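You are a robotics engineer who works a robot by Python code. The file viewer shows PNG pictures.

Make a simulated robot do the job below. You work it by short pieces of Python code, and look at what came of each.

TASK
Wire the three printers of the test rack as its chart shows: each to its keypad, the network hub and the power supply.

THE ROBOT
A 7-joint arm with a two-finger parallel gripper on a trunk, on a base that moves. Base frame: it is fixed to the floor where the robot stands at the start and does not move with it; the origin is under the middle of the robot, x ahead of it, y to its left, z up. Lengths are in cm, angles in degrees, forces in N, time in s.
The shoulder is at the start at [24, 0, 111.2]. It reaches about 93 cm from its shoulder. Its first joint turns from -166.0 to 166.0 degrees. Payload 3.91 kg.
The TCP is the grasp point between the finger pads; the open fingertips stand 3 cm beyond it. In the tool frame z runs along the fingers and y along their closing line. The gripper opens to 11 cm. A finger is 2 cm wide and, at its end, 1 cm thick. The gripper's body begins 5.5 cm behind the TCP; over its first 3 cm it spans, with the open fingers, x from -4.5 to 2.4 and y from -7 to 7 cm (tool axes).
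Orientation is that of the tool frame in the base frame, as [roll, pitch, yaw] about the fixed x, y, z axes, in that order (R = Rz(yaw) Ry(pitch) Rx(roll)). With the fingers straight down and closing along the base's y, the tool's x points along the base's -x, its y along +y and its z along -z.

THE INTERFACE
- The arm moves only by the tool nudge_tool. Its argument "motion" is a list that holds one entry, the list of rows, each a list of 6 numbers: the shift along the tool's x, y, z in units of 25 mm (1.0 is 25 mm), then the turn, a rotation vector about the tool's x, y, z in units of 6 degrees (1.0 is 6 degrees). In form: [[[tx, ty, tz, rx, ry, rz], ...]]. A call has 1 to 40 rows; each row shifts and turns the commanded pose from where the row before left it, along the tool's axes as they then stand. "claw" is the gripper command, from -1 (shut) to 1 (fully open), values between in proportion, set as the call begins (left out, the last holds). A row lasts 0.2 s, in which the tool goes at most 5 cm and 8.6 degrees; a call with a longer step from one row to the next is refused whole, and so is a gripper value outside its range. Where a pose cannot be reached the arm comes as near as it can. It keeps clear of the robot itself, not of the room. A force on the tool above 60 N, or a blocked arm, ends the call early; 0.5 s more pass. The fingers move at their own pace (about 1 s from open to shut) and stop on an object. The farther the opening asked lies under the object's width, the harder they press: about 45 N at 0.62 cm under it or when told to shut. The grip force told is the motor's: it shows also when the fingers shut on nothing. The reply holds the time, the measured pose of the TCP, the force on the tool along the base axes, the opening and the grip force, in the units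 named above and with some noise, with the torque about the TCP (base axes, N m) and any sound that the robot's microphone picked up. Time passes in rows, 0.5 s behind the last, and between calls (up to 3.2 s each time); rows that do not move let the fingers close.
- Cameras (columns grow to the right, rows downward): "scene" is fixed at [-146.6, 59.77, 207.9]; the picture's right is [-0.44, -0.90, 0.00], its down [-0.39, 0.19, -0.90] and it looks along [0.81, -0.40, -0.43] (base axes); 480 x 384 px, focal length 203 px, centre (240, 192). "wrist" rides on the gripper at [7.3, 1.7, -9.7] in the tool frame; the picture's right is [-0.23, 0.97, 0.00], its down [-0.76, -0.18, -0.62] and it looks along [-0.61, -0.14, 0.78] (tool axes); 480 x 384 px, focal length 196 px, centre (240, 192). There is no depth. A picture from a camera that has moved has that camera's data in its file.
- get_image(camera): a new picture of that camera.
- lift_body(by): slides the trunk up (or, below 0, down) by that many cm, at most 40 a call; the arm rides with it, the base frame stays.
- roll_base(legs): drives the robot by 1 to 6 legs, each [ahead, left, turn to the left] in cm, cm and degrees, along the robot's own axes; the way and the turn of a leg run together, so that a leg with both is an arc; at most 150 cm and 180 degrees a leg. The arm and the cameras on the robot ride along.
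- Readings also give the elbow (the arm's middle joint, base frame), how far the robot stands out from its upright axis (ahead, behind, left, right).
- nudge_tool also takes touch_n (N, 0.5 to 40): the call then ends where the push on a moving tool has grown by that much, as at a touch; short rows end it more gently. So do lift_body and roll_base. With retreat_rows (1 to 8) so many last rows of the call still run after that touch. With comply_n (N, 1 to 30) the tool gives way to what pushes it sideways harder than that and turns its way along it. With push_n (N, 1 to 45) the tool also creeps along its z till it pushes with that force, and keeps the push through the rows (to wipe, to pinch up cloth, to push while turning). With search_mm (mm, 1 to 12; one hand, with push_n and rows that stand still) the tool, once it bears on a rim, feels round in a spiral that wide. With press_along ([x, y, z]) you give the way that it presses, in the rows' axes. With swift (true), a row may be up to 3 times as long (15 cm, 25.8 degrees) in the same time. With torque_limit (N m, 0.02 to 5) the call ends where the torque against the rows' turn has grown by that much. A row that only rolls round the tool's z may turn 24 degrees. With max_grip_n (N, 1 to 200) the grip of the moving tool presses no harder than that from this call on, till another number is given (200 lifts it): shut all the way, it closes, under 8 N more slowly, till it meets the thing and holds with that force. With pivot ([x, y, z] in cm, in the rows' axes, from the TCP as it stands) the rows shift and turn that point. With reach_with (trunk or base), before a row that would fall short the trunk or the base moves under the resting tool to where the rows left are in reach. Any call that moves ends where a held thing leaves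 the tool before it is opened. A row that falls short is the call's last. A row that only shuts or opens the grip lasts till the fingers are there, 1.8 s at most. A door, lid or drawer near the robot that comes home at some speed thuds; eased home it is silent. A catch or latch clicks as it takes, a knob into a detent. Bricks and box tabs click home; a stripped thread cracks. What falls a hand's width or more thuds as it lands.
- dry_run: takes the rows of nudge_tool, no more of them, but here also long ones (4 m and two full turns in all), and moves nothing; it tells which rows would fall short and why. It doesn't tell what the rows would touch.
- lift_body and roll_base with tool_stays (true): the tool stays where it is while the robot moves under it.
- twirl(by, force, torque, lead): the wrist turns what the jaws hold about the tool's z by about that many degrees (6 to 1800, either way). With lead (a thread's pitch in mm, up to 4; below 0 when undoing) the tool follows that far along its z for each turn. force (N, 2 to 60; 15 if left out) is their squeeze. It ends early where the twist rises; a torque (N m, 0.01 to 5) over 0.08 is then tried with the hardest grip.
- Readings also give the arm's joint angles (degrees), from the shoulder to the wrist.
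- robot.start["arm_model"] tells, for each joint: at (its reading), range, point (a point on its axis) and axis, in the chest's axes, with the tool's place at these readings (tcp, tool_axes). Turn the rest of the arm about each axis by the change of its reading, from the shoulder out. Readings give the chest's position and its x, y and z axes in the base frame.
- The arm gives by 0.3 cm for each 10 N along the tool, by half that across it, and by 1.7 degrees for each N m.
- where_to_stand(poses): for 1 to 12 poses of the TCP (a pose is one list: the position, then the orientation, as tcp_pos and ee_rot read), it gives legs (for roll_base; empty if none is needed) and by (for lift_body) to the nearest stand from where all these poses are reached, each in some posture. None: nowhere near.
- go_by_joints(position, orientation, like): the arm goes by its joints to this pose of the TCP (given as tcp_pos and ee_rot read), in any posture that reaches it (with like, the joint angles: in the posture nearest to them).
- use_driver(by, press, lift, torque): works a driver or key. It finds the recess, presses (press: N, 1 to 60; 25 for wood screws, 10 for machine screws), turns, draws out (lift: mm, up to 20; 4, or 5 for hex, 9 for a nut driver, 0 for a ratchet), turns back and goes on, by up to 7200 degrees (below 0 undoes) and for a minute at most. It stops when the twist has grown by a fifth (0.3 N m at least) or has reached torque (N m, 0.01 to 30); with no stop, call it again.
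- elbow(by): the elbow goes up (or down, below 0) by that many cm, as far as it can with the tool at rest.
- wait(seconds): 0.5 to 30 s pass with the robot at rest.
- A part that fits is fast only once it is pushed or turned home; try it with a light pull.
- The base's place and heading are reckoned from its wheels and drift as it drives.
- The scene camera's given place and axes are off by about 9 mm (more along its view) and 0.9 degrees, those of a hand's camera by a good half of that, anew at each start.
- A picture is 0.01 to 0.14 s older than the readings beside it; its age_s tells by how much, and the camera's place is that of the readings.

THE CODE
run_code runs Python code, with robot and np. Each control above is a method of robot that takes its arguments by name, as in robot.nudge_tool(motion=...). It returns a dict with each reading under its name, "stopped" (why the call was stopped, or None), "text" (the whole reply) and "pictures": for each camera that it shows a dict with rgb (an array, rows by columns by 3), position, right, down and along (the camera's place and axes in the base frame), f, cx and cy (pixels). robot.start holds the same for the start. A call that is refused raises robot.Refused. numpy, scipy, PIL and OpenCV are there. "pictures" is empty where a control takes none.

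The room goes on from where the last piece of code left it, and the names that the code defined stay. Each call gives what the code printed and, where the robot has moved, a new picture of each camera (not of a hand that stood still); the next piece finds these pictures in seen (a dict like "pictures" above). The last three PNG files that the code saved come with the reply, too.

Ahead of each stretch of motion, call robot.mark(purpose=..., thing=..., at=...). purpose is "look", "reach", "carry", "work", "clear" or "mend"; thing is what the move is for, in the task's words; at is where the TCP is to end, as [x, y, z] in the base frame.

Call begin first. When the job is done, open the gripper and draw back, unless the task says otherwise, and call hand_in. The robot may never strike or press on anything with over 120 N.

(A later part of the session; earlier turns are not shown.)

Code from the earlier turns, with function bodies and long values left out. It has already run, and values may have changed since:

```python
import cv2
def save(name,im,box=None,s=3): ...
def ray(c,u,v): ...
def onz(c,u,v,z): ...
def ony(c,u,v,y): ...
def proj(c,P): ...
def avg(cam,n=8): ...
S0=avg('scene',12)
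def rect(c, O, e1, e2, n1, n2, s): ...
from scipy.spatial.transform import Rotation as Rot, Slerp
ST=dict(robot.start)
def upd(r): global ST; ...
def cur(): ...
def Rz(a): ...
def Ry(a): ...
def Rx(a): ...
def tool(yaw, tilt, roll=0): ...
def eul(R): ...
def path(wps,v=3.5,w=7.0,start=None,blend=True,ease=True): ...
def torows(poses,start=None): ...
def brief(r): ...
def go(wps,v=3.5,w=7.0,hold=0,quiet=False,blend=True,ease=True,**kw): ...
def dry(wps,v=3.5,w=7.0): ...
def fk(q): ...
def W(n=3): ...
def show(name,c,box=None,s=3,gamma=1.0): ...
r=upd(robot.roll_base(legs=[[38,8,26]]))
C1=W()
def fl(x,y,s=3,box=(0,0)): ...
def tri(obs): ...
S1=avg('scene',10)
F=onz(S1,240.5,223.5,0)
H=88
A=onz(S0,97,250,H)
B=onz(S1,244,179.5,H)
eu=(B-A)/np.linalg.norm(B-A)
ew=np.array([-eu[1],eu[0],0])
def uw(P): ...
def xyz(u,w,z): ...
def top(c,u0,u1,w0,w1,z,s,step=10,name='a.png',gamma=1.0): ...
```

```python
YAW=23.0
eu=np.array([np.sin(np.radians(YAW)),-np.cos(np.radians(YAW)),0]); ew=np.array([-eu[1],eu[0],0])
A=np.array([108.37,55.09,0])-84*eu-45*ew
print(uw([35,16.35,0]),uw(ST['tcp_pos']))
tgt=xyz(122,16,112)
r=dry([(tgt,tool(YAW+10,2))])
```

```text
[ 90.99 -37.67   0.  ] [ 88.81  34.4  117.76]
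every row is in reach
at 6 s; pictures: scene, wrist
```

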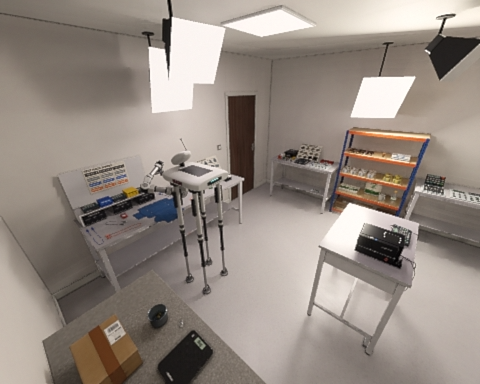

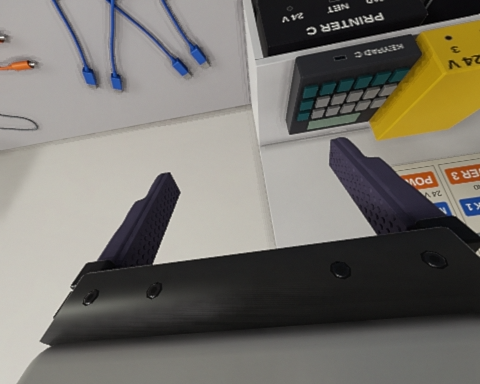

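```python
tgt=xyz(124,20,117)
robot.mark(purpose='look',thing='cables on the right of the bench',at=list(map(float,tgt)))
r=go([(tgt,tool(YAW+10,-4))])
C2=W(); show('a.png',C2)
top(C2,75,185,-10,75,H,12,name='b.png')
```

```text
time_s:9.4 | tcp_pos:[100.93, 8.38, 117.29] | ee_rot:[180.0, -4.1, -146.7] | ft_force:[0.0, -0.6, -0.1] | ft_torque:[0.02, 0.0, 0.0] | grip_width:11.0 | grasp_force:0.1 | joint angles:[-1.4, 113.4, 72.8, 90.0, 61.4, 104.9, 77.1] | elbow:[86.46, 39.99, 126.25] | robot x, y, heading:[35.03, 16.38, 27.0] | stopped:None
   > joints allow a turn about the tool's z of: [100.0, -250.0]
at 9 s; pictures: scene, wrist, a.png, b.png
```

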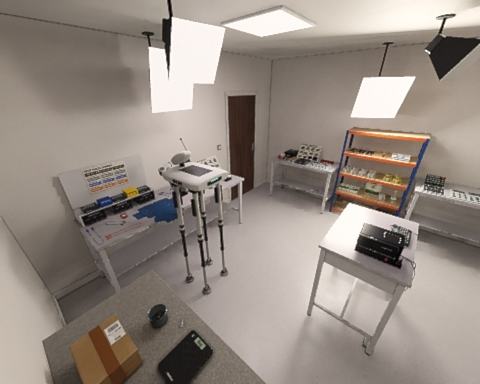

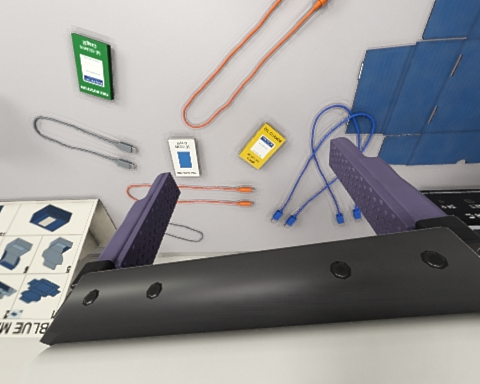

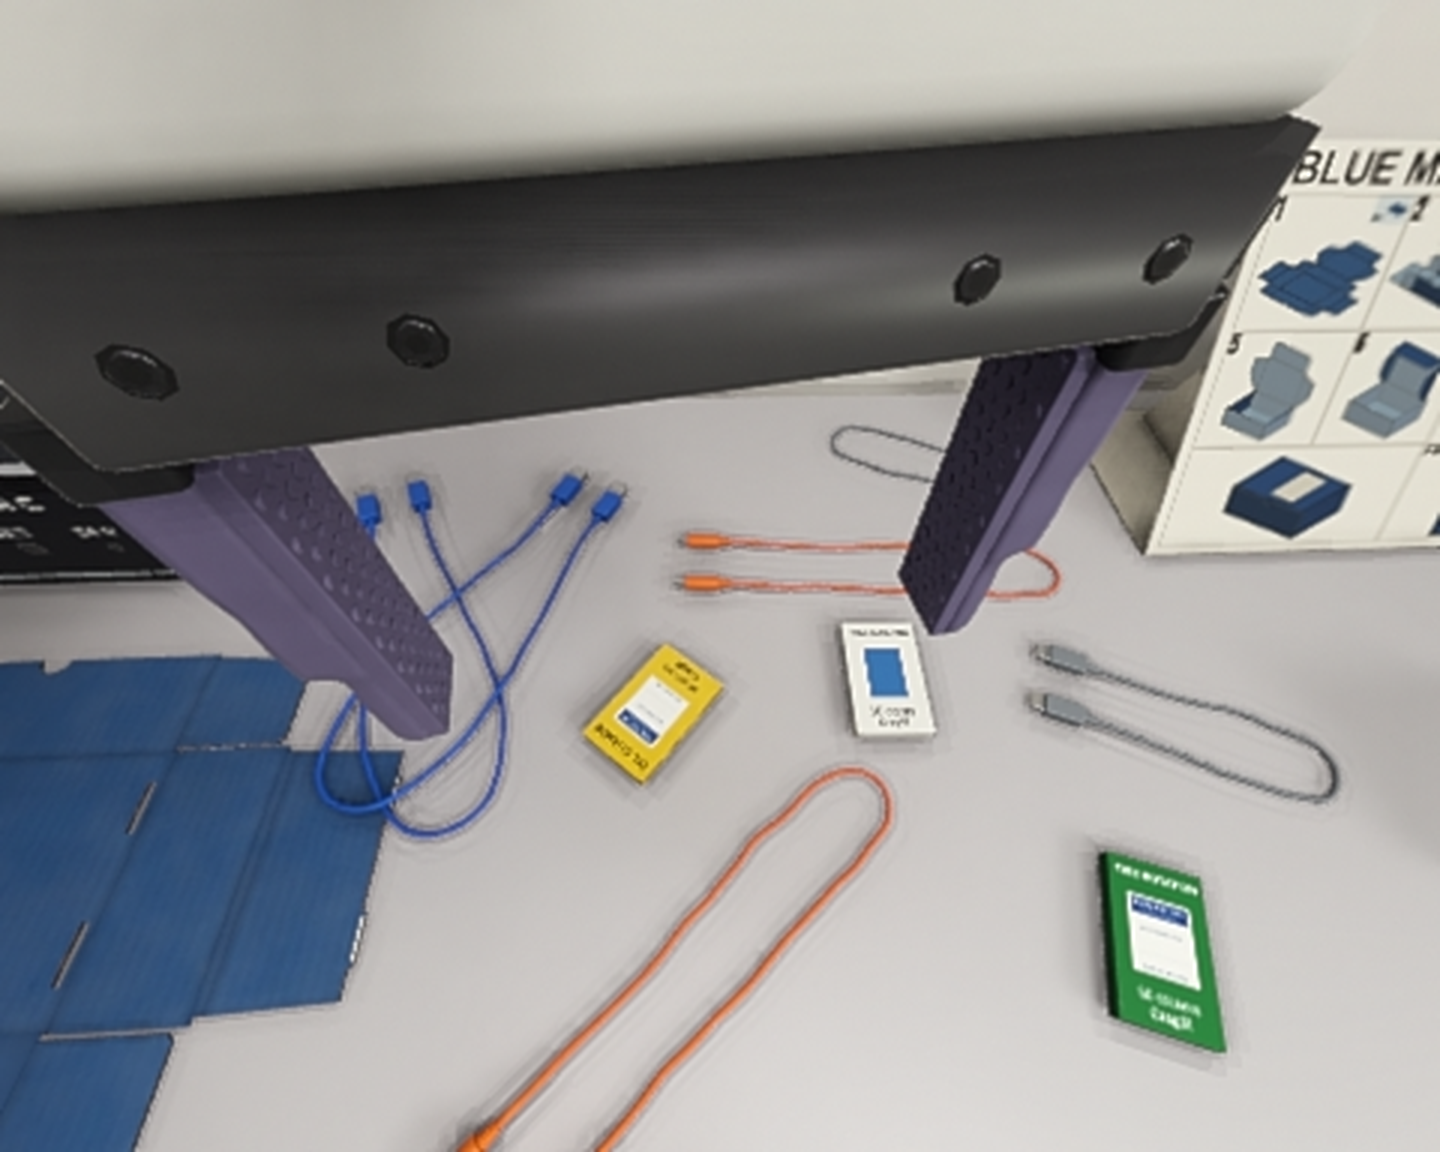

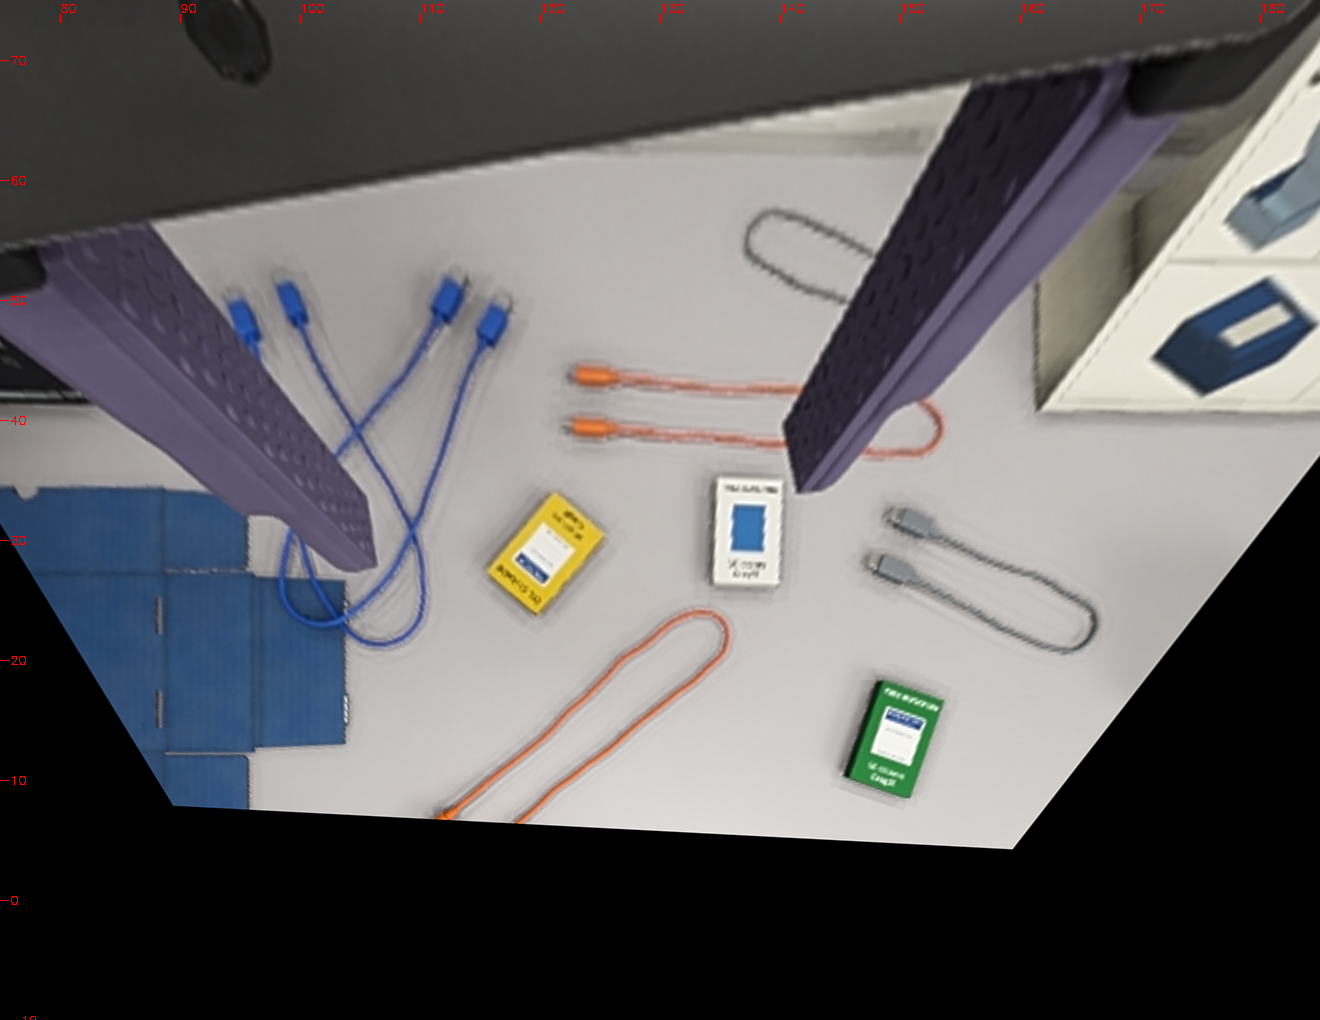

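```python
tgt=xyz(84,14,116)
dry([(tgt,tool(YAW+12,-16)),(xyz(40,18,116),tool(YAW+15,-3))])
robot.mark(purpose='look',thing='chart and the cables left of it',at=list(map(float,tgt)))
r=go([(tgt,tool(YAW+12,-16))])
C3=W(); show('a.png',C3)
top(C3,30,140,-30,55,H,12,name='b.png')
```

```text
would fall short: row 24, 25, 26 (row 24: joint 6, 7 at its end (1 is at the shoulder); short by 3.1 cm and 1.0 degrees; another posture of the arm reaches the last pose; with reach_with the robot looks for a place from which the rows are in reach)
time_s:12.4 | tcp_pos:[79.99, 43.32, 115.89] | ee_rot:[-180.0, -15.8, -145.4] | ft_force:[0.5, -0.6, 0.2] | ft_torque:[0.03, 0.02, -0.02] | grip_width:11.0 | grasp_force:0.0 | joint angles:[-73.1, 108.6, 59.0, 120.2, 42.0, 111.4, 110.9] | elbow:[53.09, 60.98, 124.56] | robot x, y, heading:[35.03, 16.38, 27.0] | stopped:None
   > joints allow a turn about the tool's z of: [60.0, -20.0]
at 12 s; pictures: scene, wrist, a.png, b.png
```

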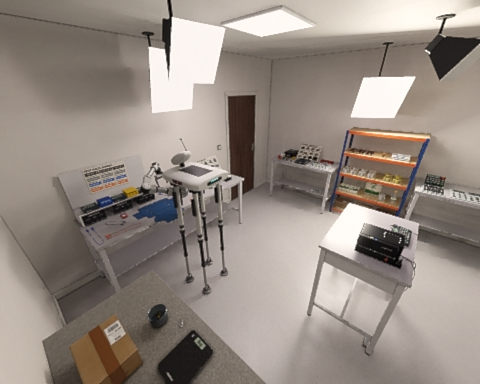

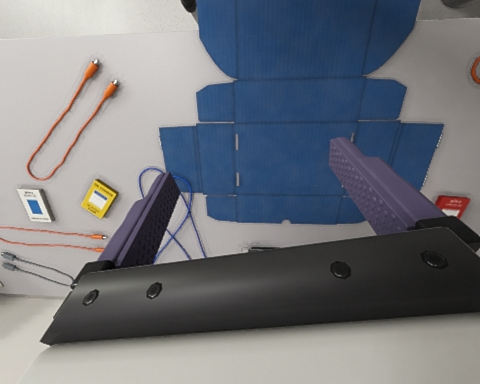

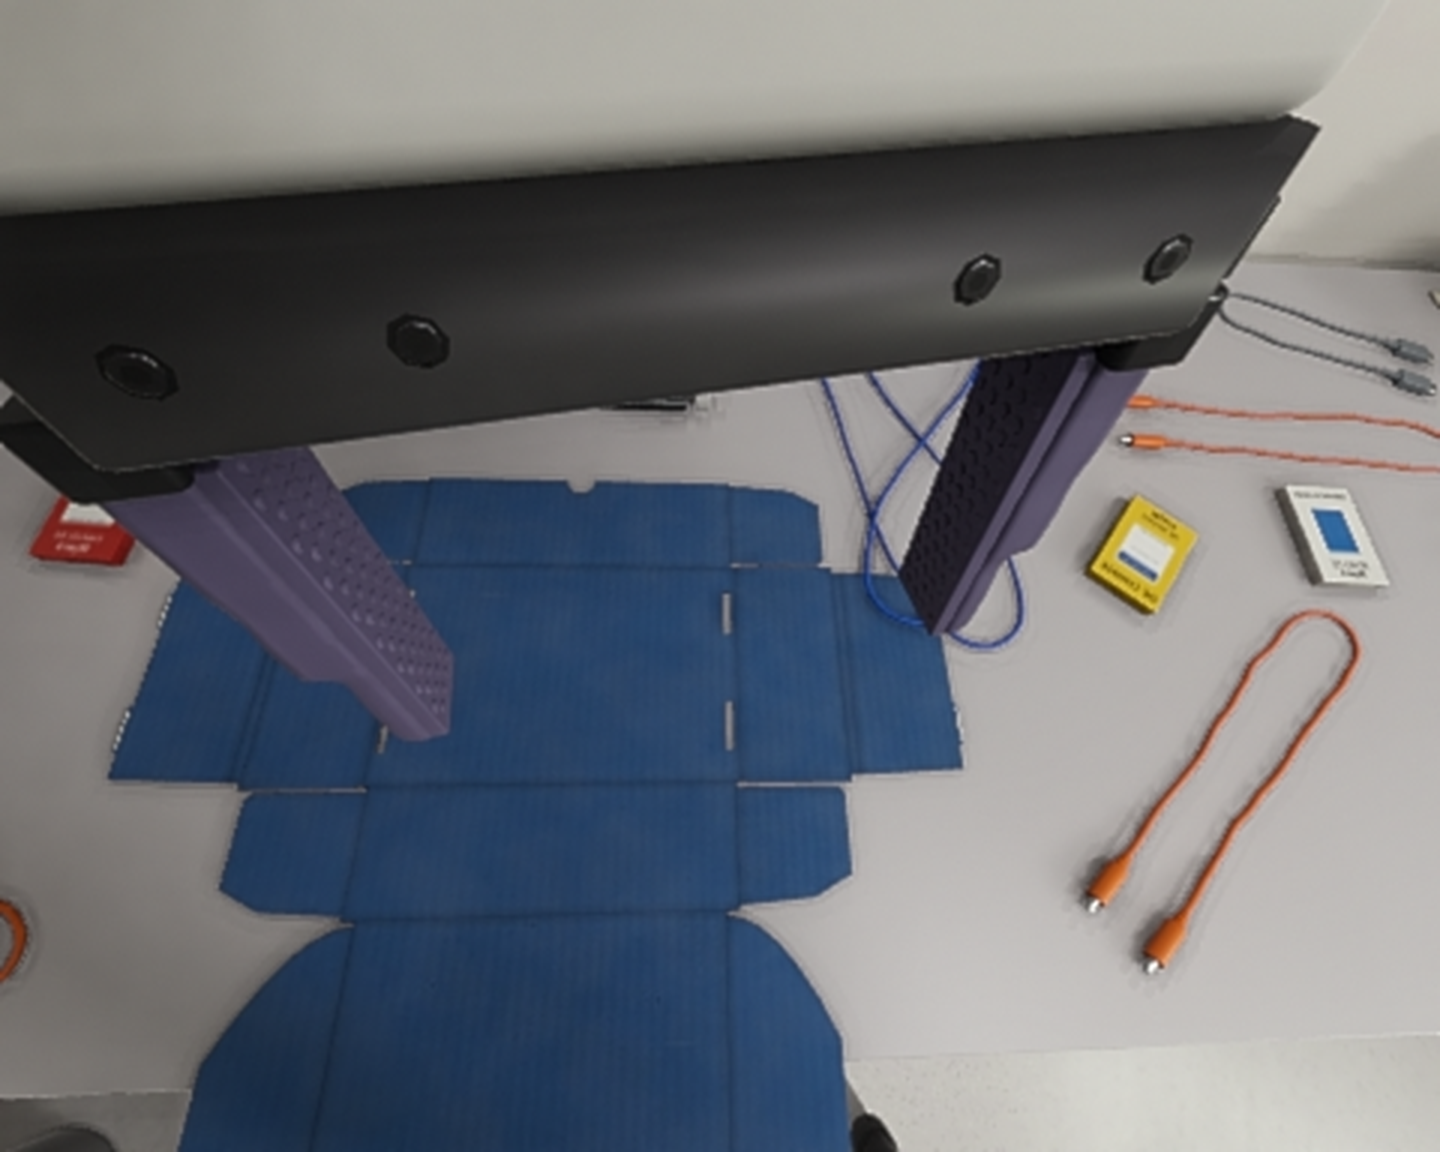

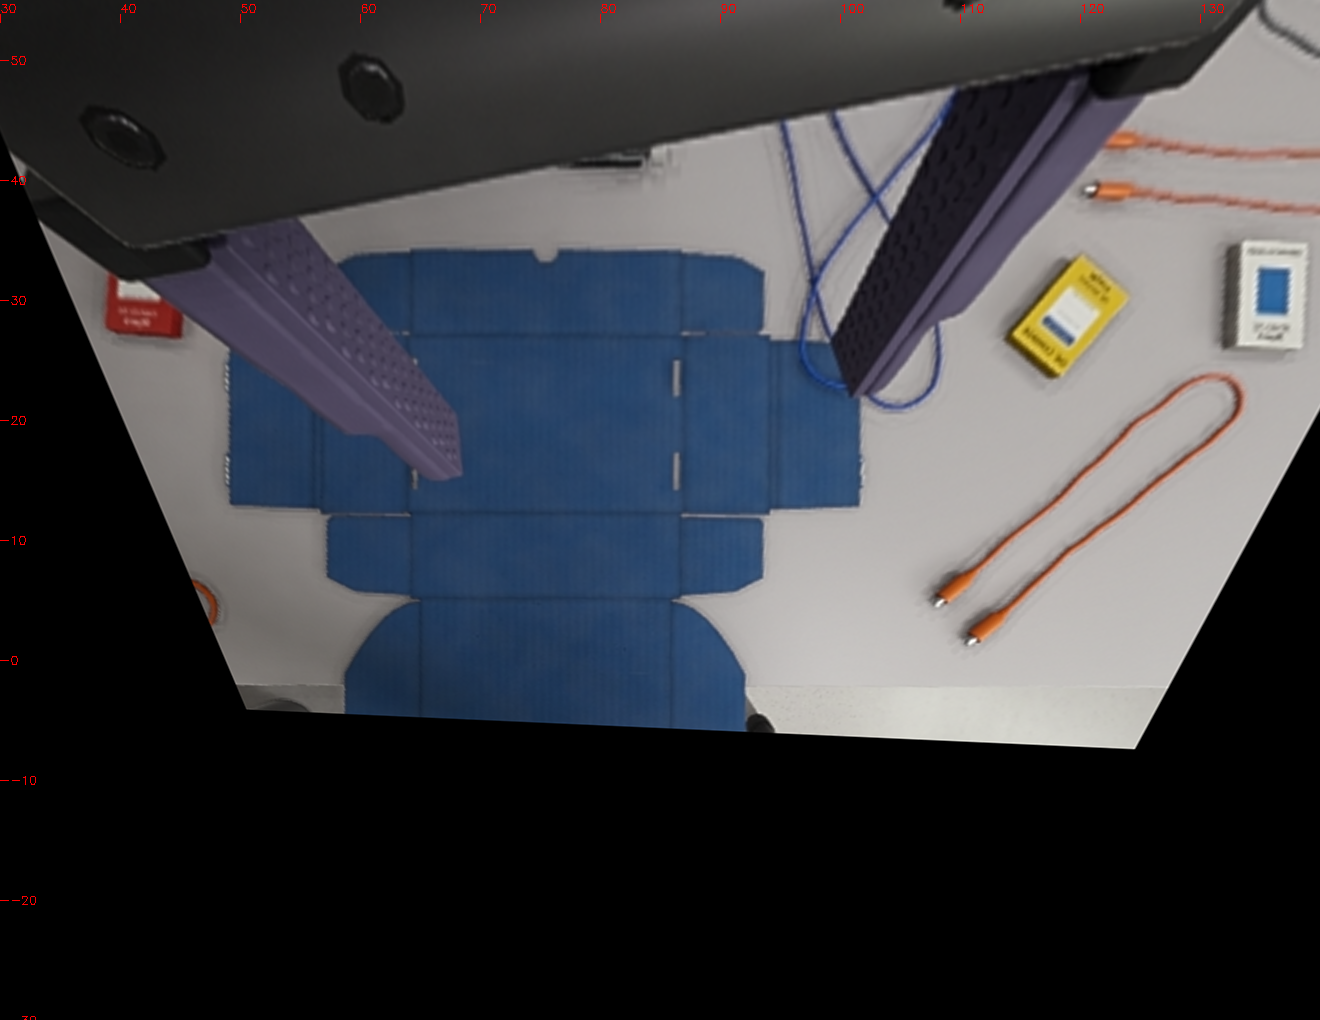

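```python
H=86.0
def base_uw(): 
    x,y,h=ST['robot x, y, heading']; return np.r_[uw([x,y,0])[:2],h-YAW]
def leg_to(u,w,hd=0,frm=None):
    u0,w0,h0=base_uw() if frm is None else frm
    dth=hd-h0; m=np.radians(h0+dth/2); k=np.sinc(np.radians(dth)/2/np.pi)
    f=w-w0; l=-(u-u0)
    return [float((f*np.cos(m)+l*np.sin(m))/k),float((-f*np.sin(m)+l*np.cos(m))/k),float(dth)]
L=[leg_to(83,-41,0),leg_to(56,-41,0,frm=(83,-41,0))]; print(L)
robot.mark(purpose='look',thing='chart and the cables left of it',at=list(map(float,xyz(53,11,116))))
r=upd(robot.roll_base(legs=L)); brief(r); print(base_uw())
C4=W(); show('a.png',C4)
top(C4,-10,100,-20,55,H,12,name='b.png')
```

```text
[[-3.0851721069645066, 8.09074161735279, -4.0], [0.0, 27.0, 0.0]]
time_s:15.9 | tcp_pos:[64.93, 70.9, 115.84] | ee_rot:[179.9, -15.7, -149.5] | ft_force:[-0.2, -0.2, 0.7] | ft_torque:[0.02, 0.02, 0.01] | grip_width:11.0 | grasp_force:0.0 | joint angles:[-73.0, 108.6, 59.0, 120.2, 42.1, 111.4, 110.8] | elbow:[39.57, 90.06, 124.35] | robot x, y, heading:[17.92, 47.1, 23.1] | stopped:None
[ 56.01 -41.38   0.1 ]
at 16 s; pictures: scene, wrist, a.png, b.png
```

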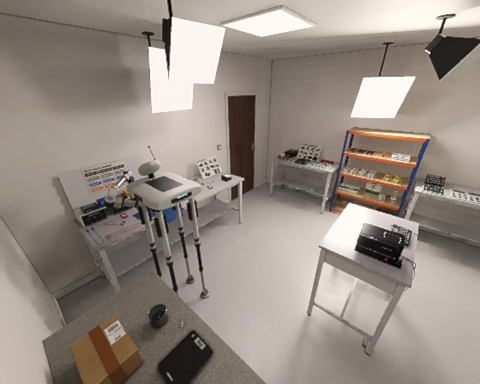

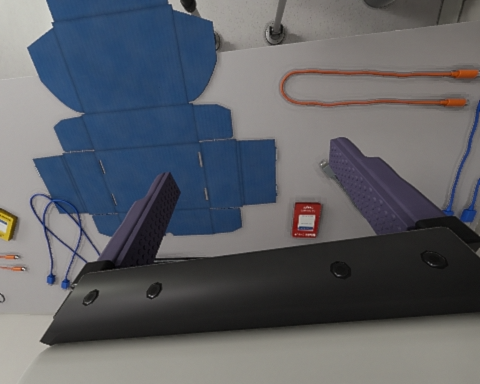

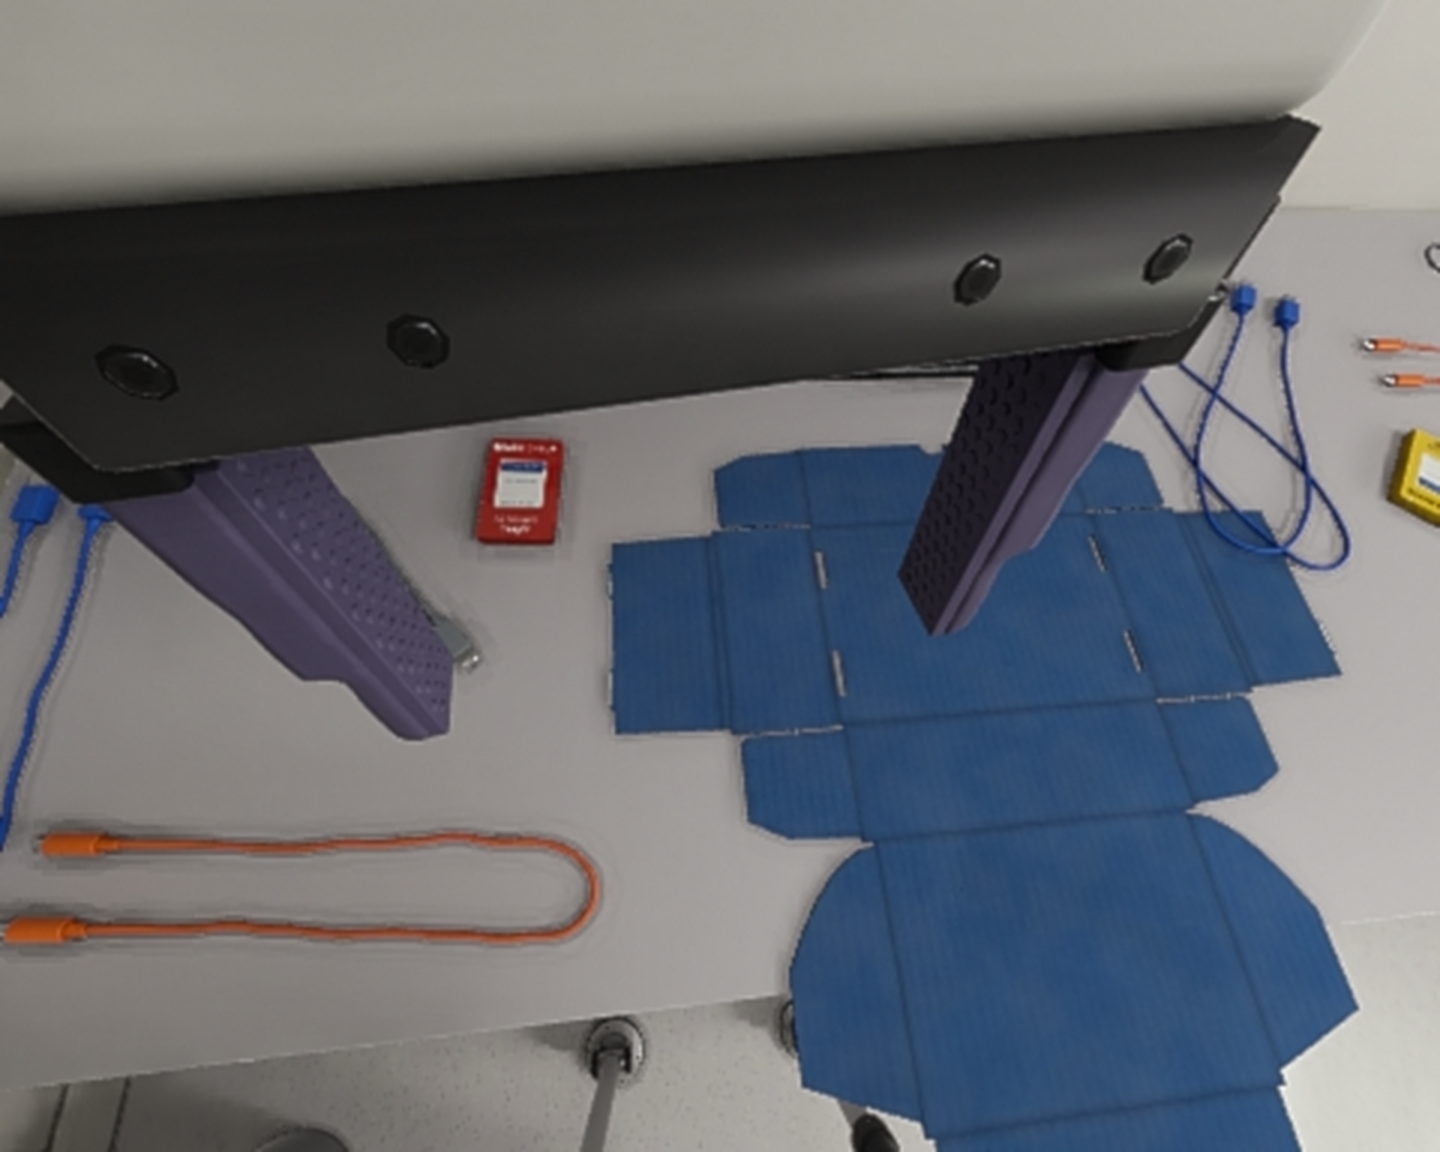

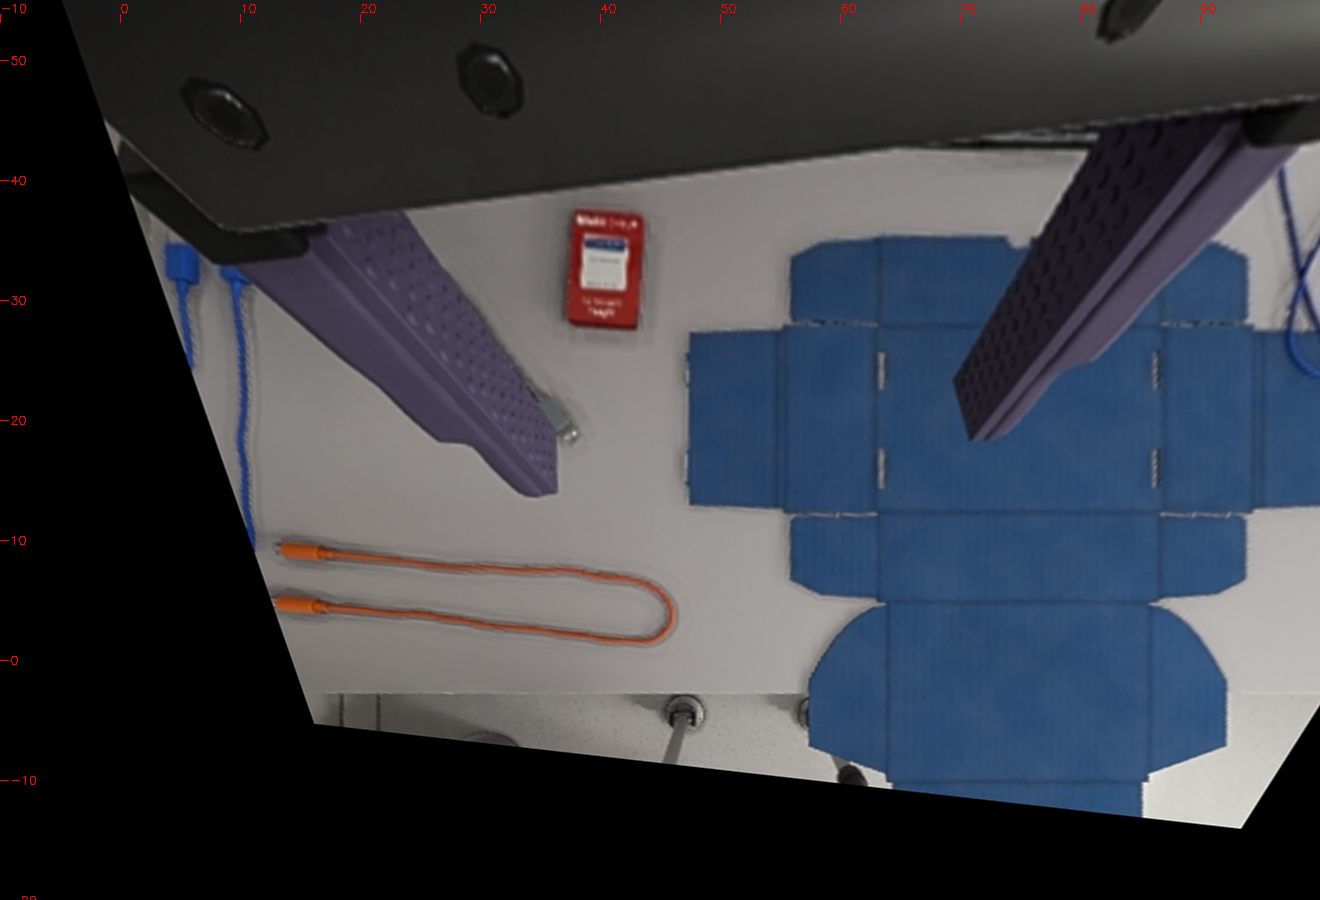

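```python
t1=xyz(46,22,110); t2=xyz(46,33,120)
dry([(t1,tool(YAW+11,28)),(t2,tool(YAW+8,60))])
robot.mark(purpose='look',thing='chart',at=list(map(float,t2)))
r=go([(t1,tool(YAW+11,28))])
C5=W(5); show('a.png',C5)
r=go([(t2,tool(YAW+8,60))])
C6=W(5); show('b.png',C6)
```

```text
every row is in reach
time_s:18.0 | tcp_pos:[72.4, 81.0, 110.12] | ee_rot:[-179.7, 28.0, -146.1] | ft_force:[-0.1, -0.8, 0.7] | ft_torque:[0.01, -0.03, 0.01] | grip_width:11.0 | grasp_force:0.0 | joint angles:[-84.7, 101.6, 63.1, 132.8, 87.7, 87.9, 117.5] | elbow:[32.71, 90.76, 119.88] | robot x, y, heading:[17.93, 47.07, 23.1] | stopped:None
   > joints allow a turn about the tool's z of: [50.0, -290.0]
time_s:19.7 | tcp_pos:[82.39, 85.39, 120.08] | ee_rot:[179.6, 59.9, -149.2] | ft_force:[1.3, 0.5, 0.5] | ft_torque:[0.04, -0.01, -0.04] | grip_width:11.0 | grasp_force:0.0 | joint angles:[-79.5, 102.9, 62.7, 126.8, 115.6, 73.4, 116.5] | elbow:[35.65, 91.1, 120.51] | robot x, y, heading:[17.93, 47.07, 23.1] | stopped:None
   > joints allow a turn about the tool's z of: [60.0, -320.0]
at 20 s; pictures: scene, wrist, a.png, b.png
```

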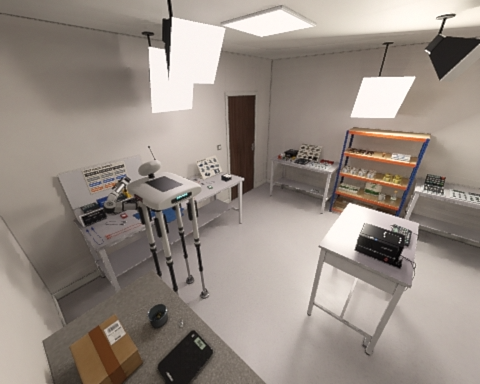

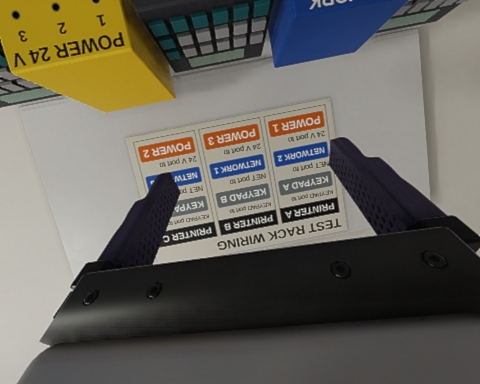

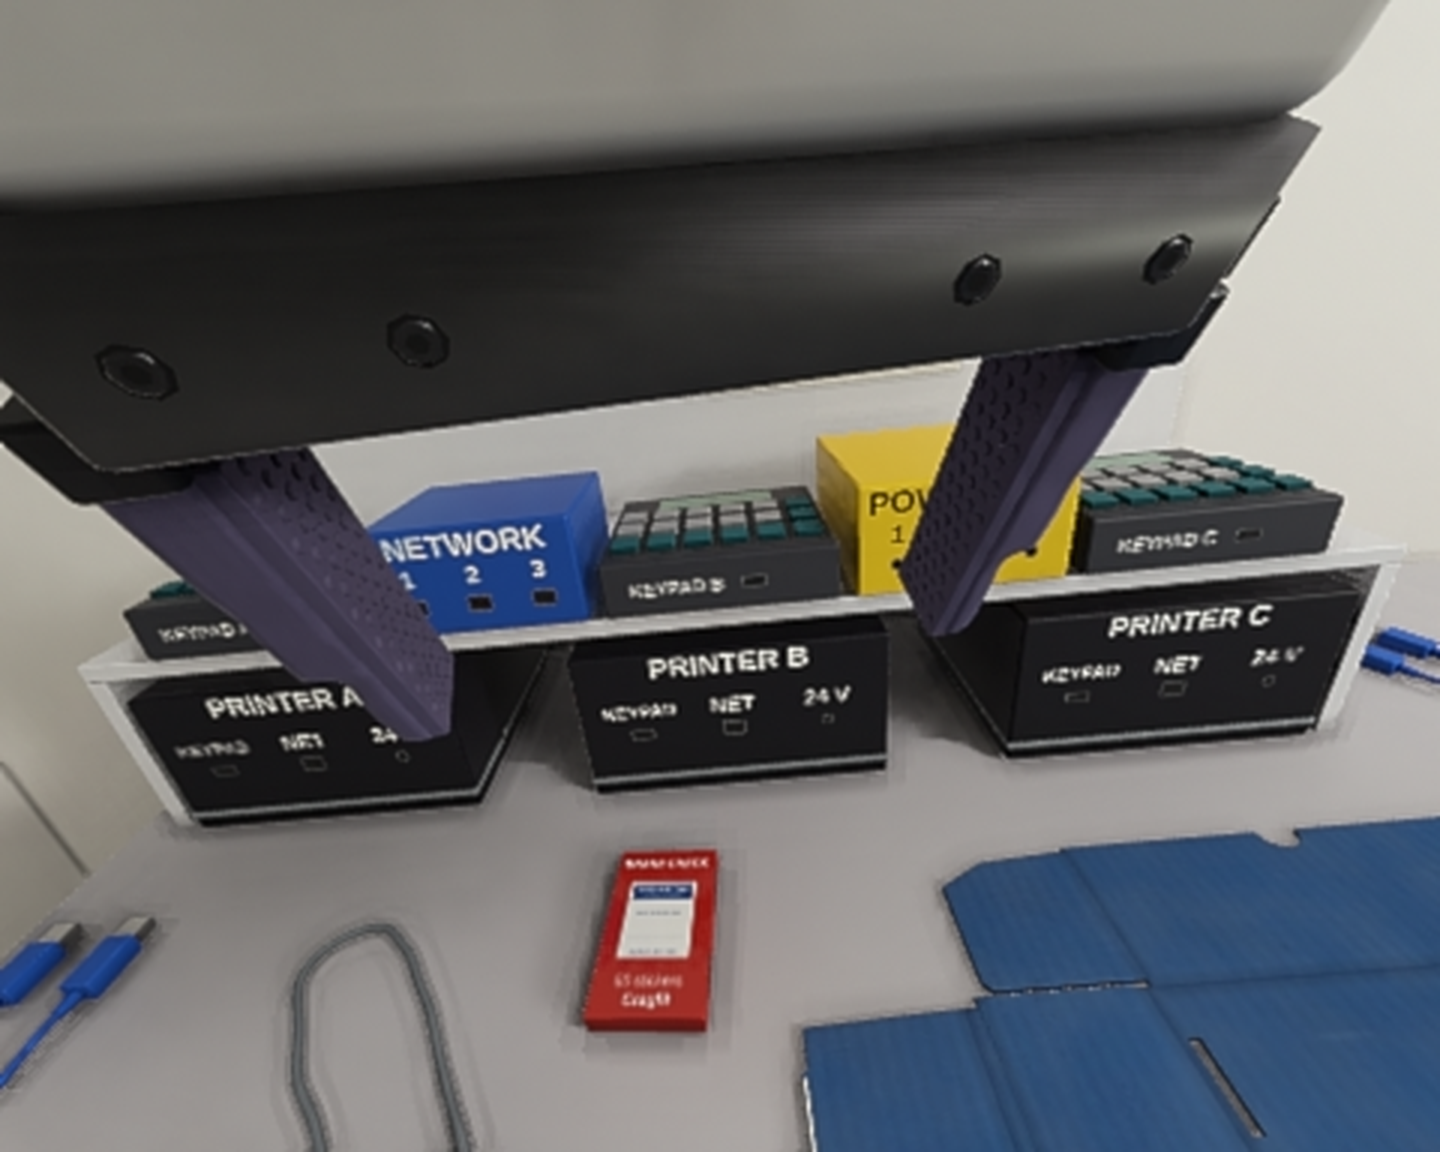

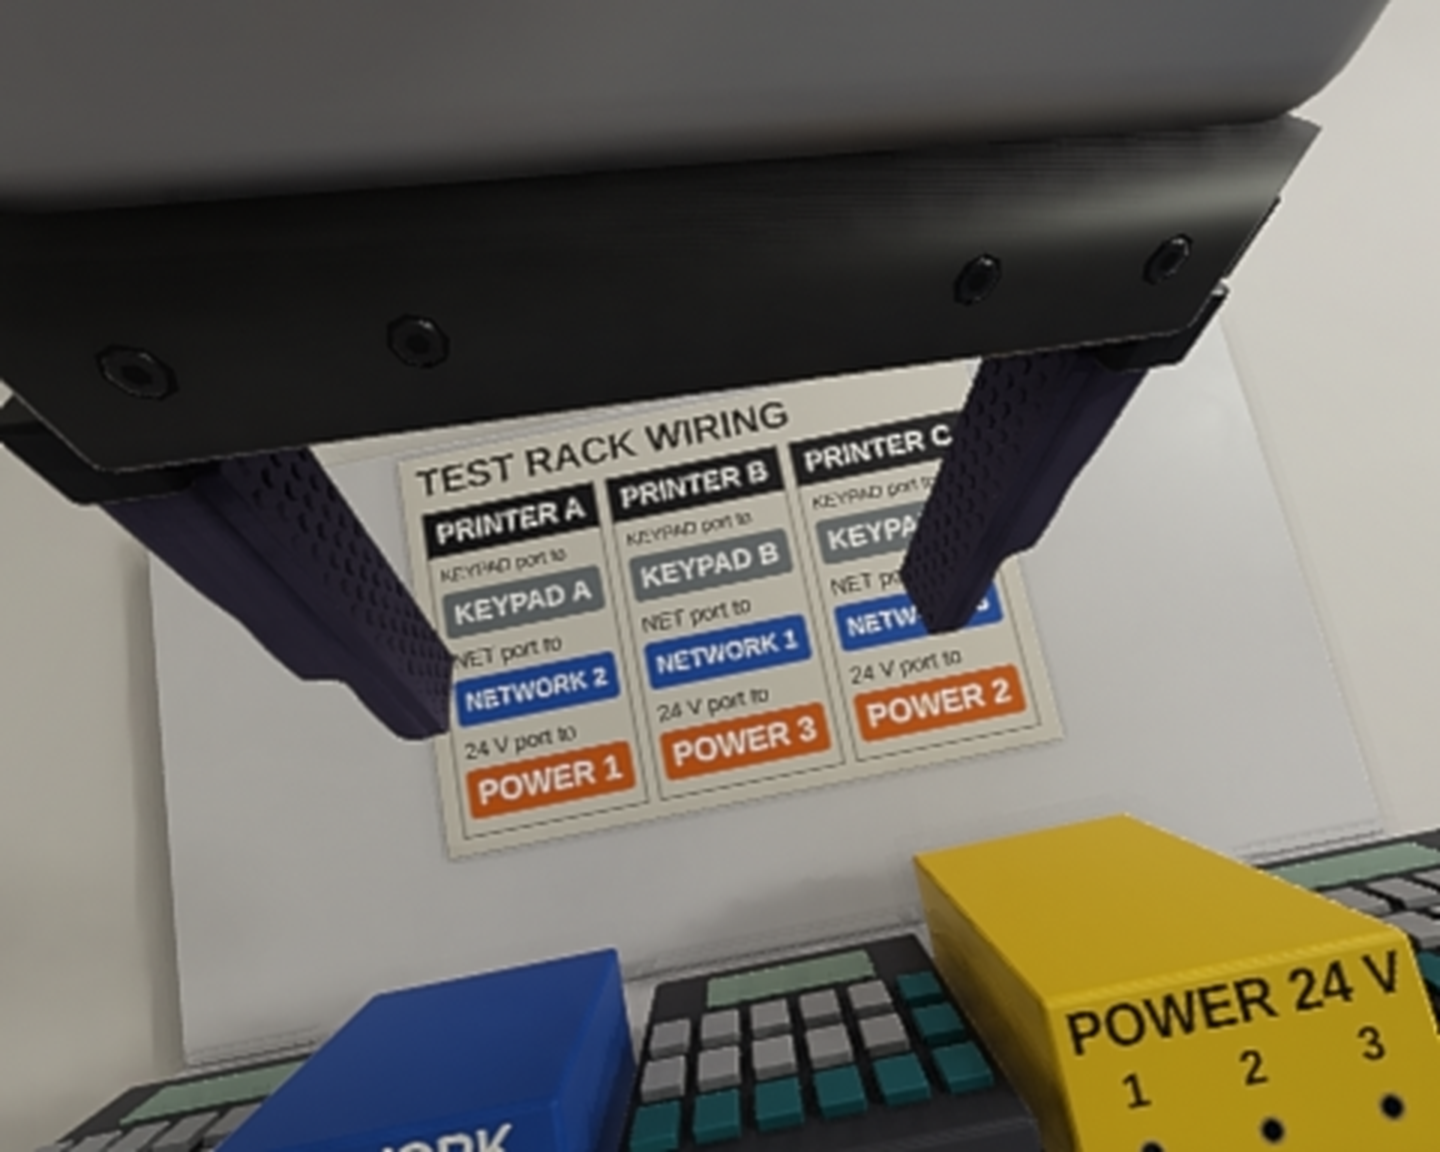

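```python
def T(*obs):
    P,e=tri([(c,*fl(x,y)) for c,x,y in obs]); return uw(P),e
print('power corner FL top',T((C5,857,480),(C6,1043,1000)))
print('power corner BL top',T((C5,817,438),(C6,915,858)))
print('net BR top',T((C5,598,472),(C6,614,950)))
print('power3',T((C5,1031,551),(C6,1393,1107),(C1,94,1038)))
print('power1',T((C5,897,565),(C6,1152,1150)))
print('keyC',T((C5,1248,535),(C1,418,977)))
print('24V C',T((C5,1268,680),(C1,570,1125)))
print('red box',T((C5,625,851),(C4,490,437)),T((C5,716,850),(C4,561,439)))
print('card',T((C5,805,1028),(C4,613,544)),T((C5,1060,850),(C4,800,449)))
def front(c,u0,u1,z0,z1,w,s,step=5,name='a.png',gamma=1.0):
    im=rect(c,xyz(u0,w,z1),eu,[0,0,-1],u1-u0,z1-z0,s)
    im=(255*(im/255.)**gamma).astype(np.uint8)
    for k in np.arange(np.ceil(u0/step)*step,u1,step):
        x=int((k-u0)*s); cv2.putText(im,'%g'%k,(x,12),0,0.4,(255,0,0),1); cv2.line(im,(x,14),(x,22),(255,0,0))
    for k in np.arange(np.ceil(z0/step)*step,z1,step):
        y=int((z1-k)*s); cv2.putText(im,'%g'%k,(10,y+4),0,0.4,(255,0,0),1); cv2.line(im,(0,y),(8,y),(255,0,0))
    if name: save(name,im,None,1)
    return im
front(C5,0,90,82,112,42.7,17,gamma=0.7)
top(C5,0,90,15,50,H,17,name='b.png');
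```

```text
power corner FL top (array([ 53.  ,  40.06, 106.75]), array([0.13, 0.13]))
power corner BL top (array([ 53.24,  53.9 , 106.19]), array([0.13, 0.13]))
net BR top (array([ 37.88,  49.73, 106.42]), array([0.18, 0.18]))
power3 (array([ 63.22,  41.7 , 101.09]), array([0.12, 0.32, 0.26]))
power1 (array([ 55.51,  41.27, 101.27]), array([0.1, 0.1]))
keyC (array([ 75.42,  41.8 , 100.95]), array([0.16, 0.16]))
24V C (array([79.38, 41.88, 90.66]), array([0.14, 0.14]))
red box (array([37.13, 39.44, 83.45]), array([0.32, 0.32])) (array([43.33, 38.28, 84.25]), array([0.33, 0.33]))
card (array([47.57, 27.12, 85.65]), array([0.34, 0.34])) (array([63.82, 35.95, 84.64]), array([0.33, 0.33]))
at 20 s; pictures: a.png, b.png
```

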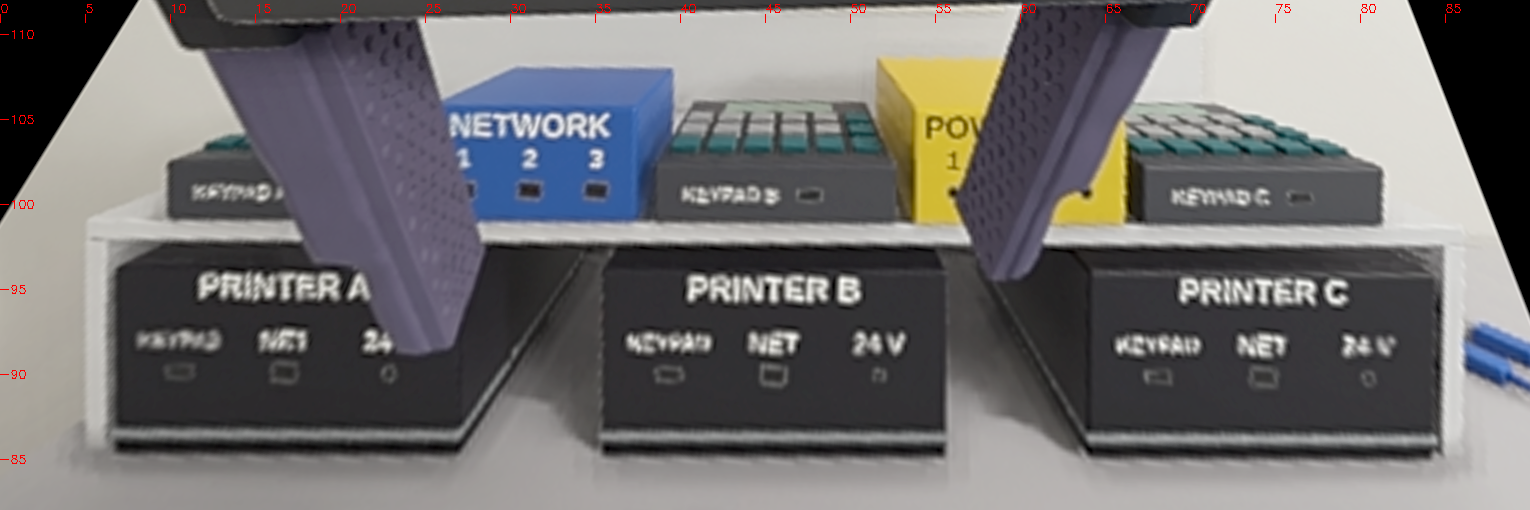

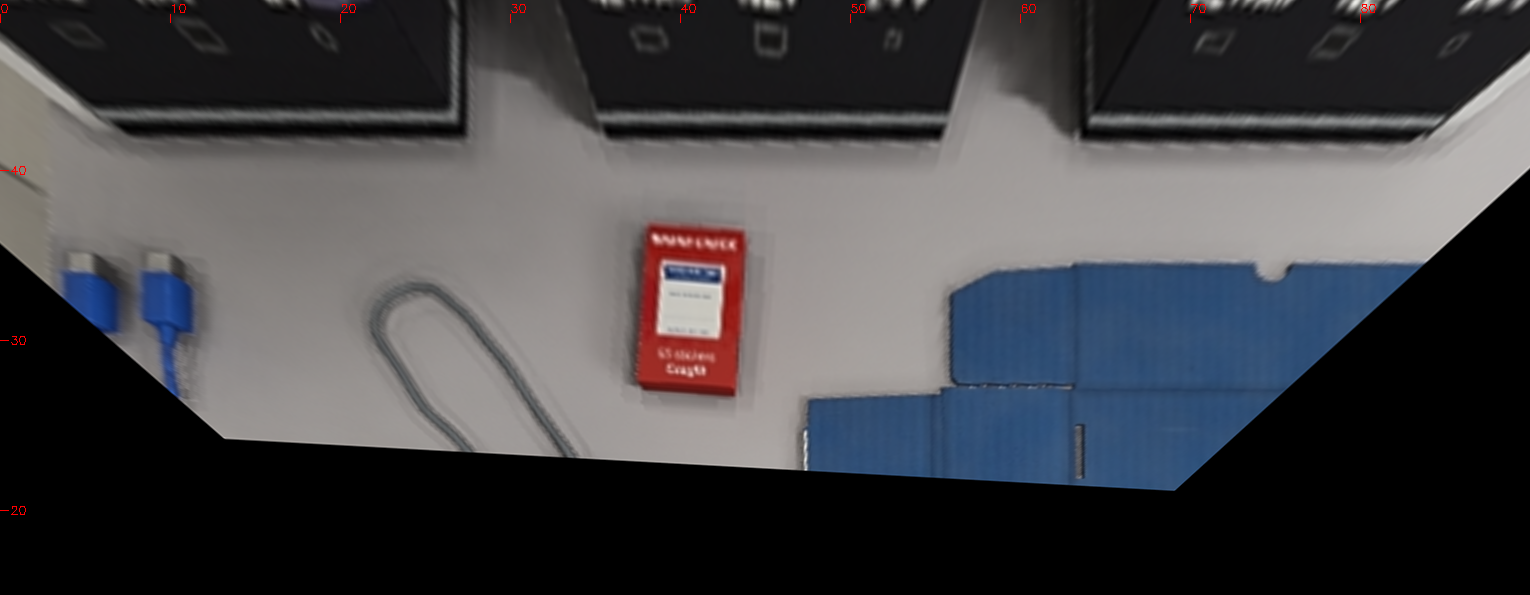

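```python
Ls=[robot.get_image(camera='wrist')['pictures']['wrist'] for i in range(6)]
np.set_printoptions(precision=4)
for l in Ls: print(l['position'],l['along'],l['right'])
print(np.std([l['rgb'].astype(float) for l in Ls],0).mean())
p,R=cur(); c=Ls[0]
print('cam in tool',R.T@(c['position']-p),R.T@c['right'],R.T@c['down'],R.T@c['along'])
c=robot.start['pictures']['wrist']; p=np.array(robot.start['tcp_pos']); R=Rot.from_euler('xyz',robot.start['ee_rot'],degrees=True).as_matrix()
print('cam in tool',R.T@(c['position']-p),R.T@c['right'],R.T@c['down'],R.T@c['along'])
np.set_printoptions(precision=2)
m=(C2['rgb']+C1['rgb']+np.asarray(c['rgb'],float))/3
save('a.png',np.asarray(c['rgb']),(130,150,210,230),12); save('b.png',np.asarray(c['rgb']),(310,120,390,200),12)
```

```text
[ 71.15  80.62 118.64] [0.913  0.3861 0.1325] [-0.4061  0.8915  0.2007]
[ 71.15  80.62 118.64] [0.913  0.3861 0.1325] [-0.4061  0.8915  0.2007]
[ 71.15  80.62 118.64] [0.913  0.3861 0.1325] [-0.4061  0.8915  0.2007]
[ 71.15  80.62 118.64] [0.913  0.3861 0.1325] [-0.4061  0.8915  0.2007]
[ 71.15  80.62 118.64] [0.913  0.3861 0.1325] [-0.4061  0.8915  0.2007]
[ 71.15  80.62 118.64] [0.913  0.3861 0.1325] [-0.4061  0.8915  0.2007]
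3.378627950495749
cam in tool [ 7.3127  1.7261 -9.7319] [-0.2276  0.9737 -0.0007] [-0.7614 -0.1785 -0.6233] [-0.6071 -0.1413  0.7821]
cam in tool [ 7.213   1.7274 -9.81  ] [-0.2268  0.9739  0.0012] [-0.7611 -0.1766 -0.6241] [-0.6075 -0.1424  0.7813]
at 20 s; pictures: a.png, b.png
```

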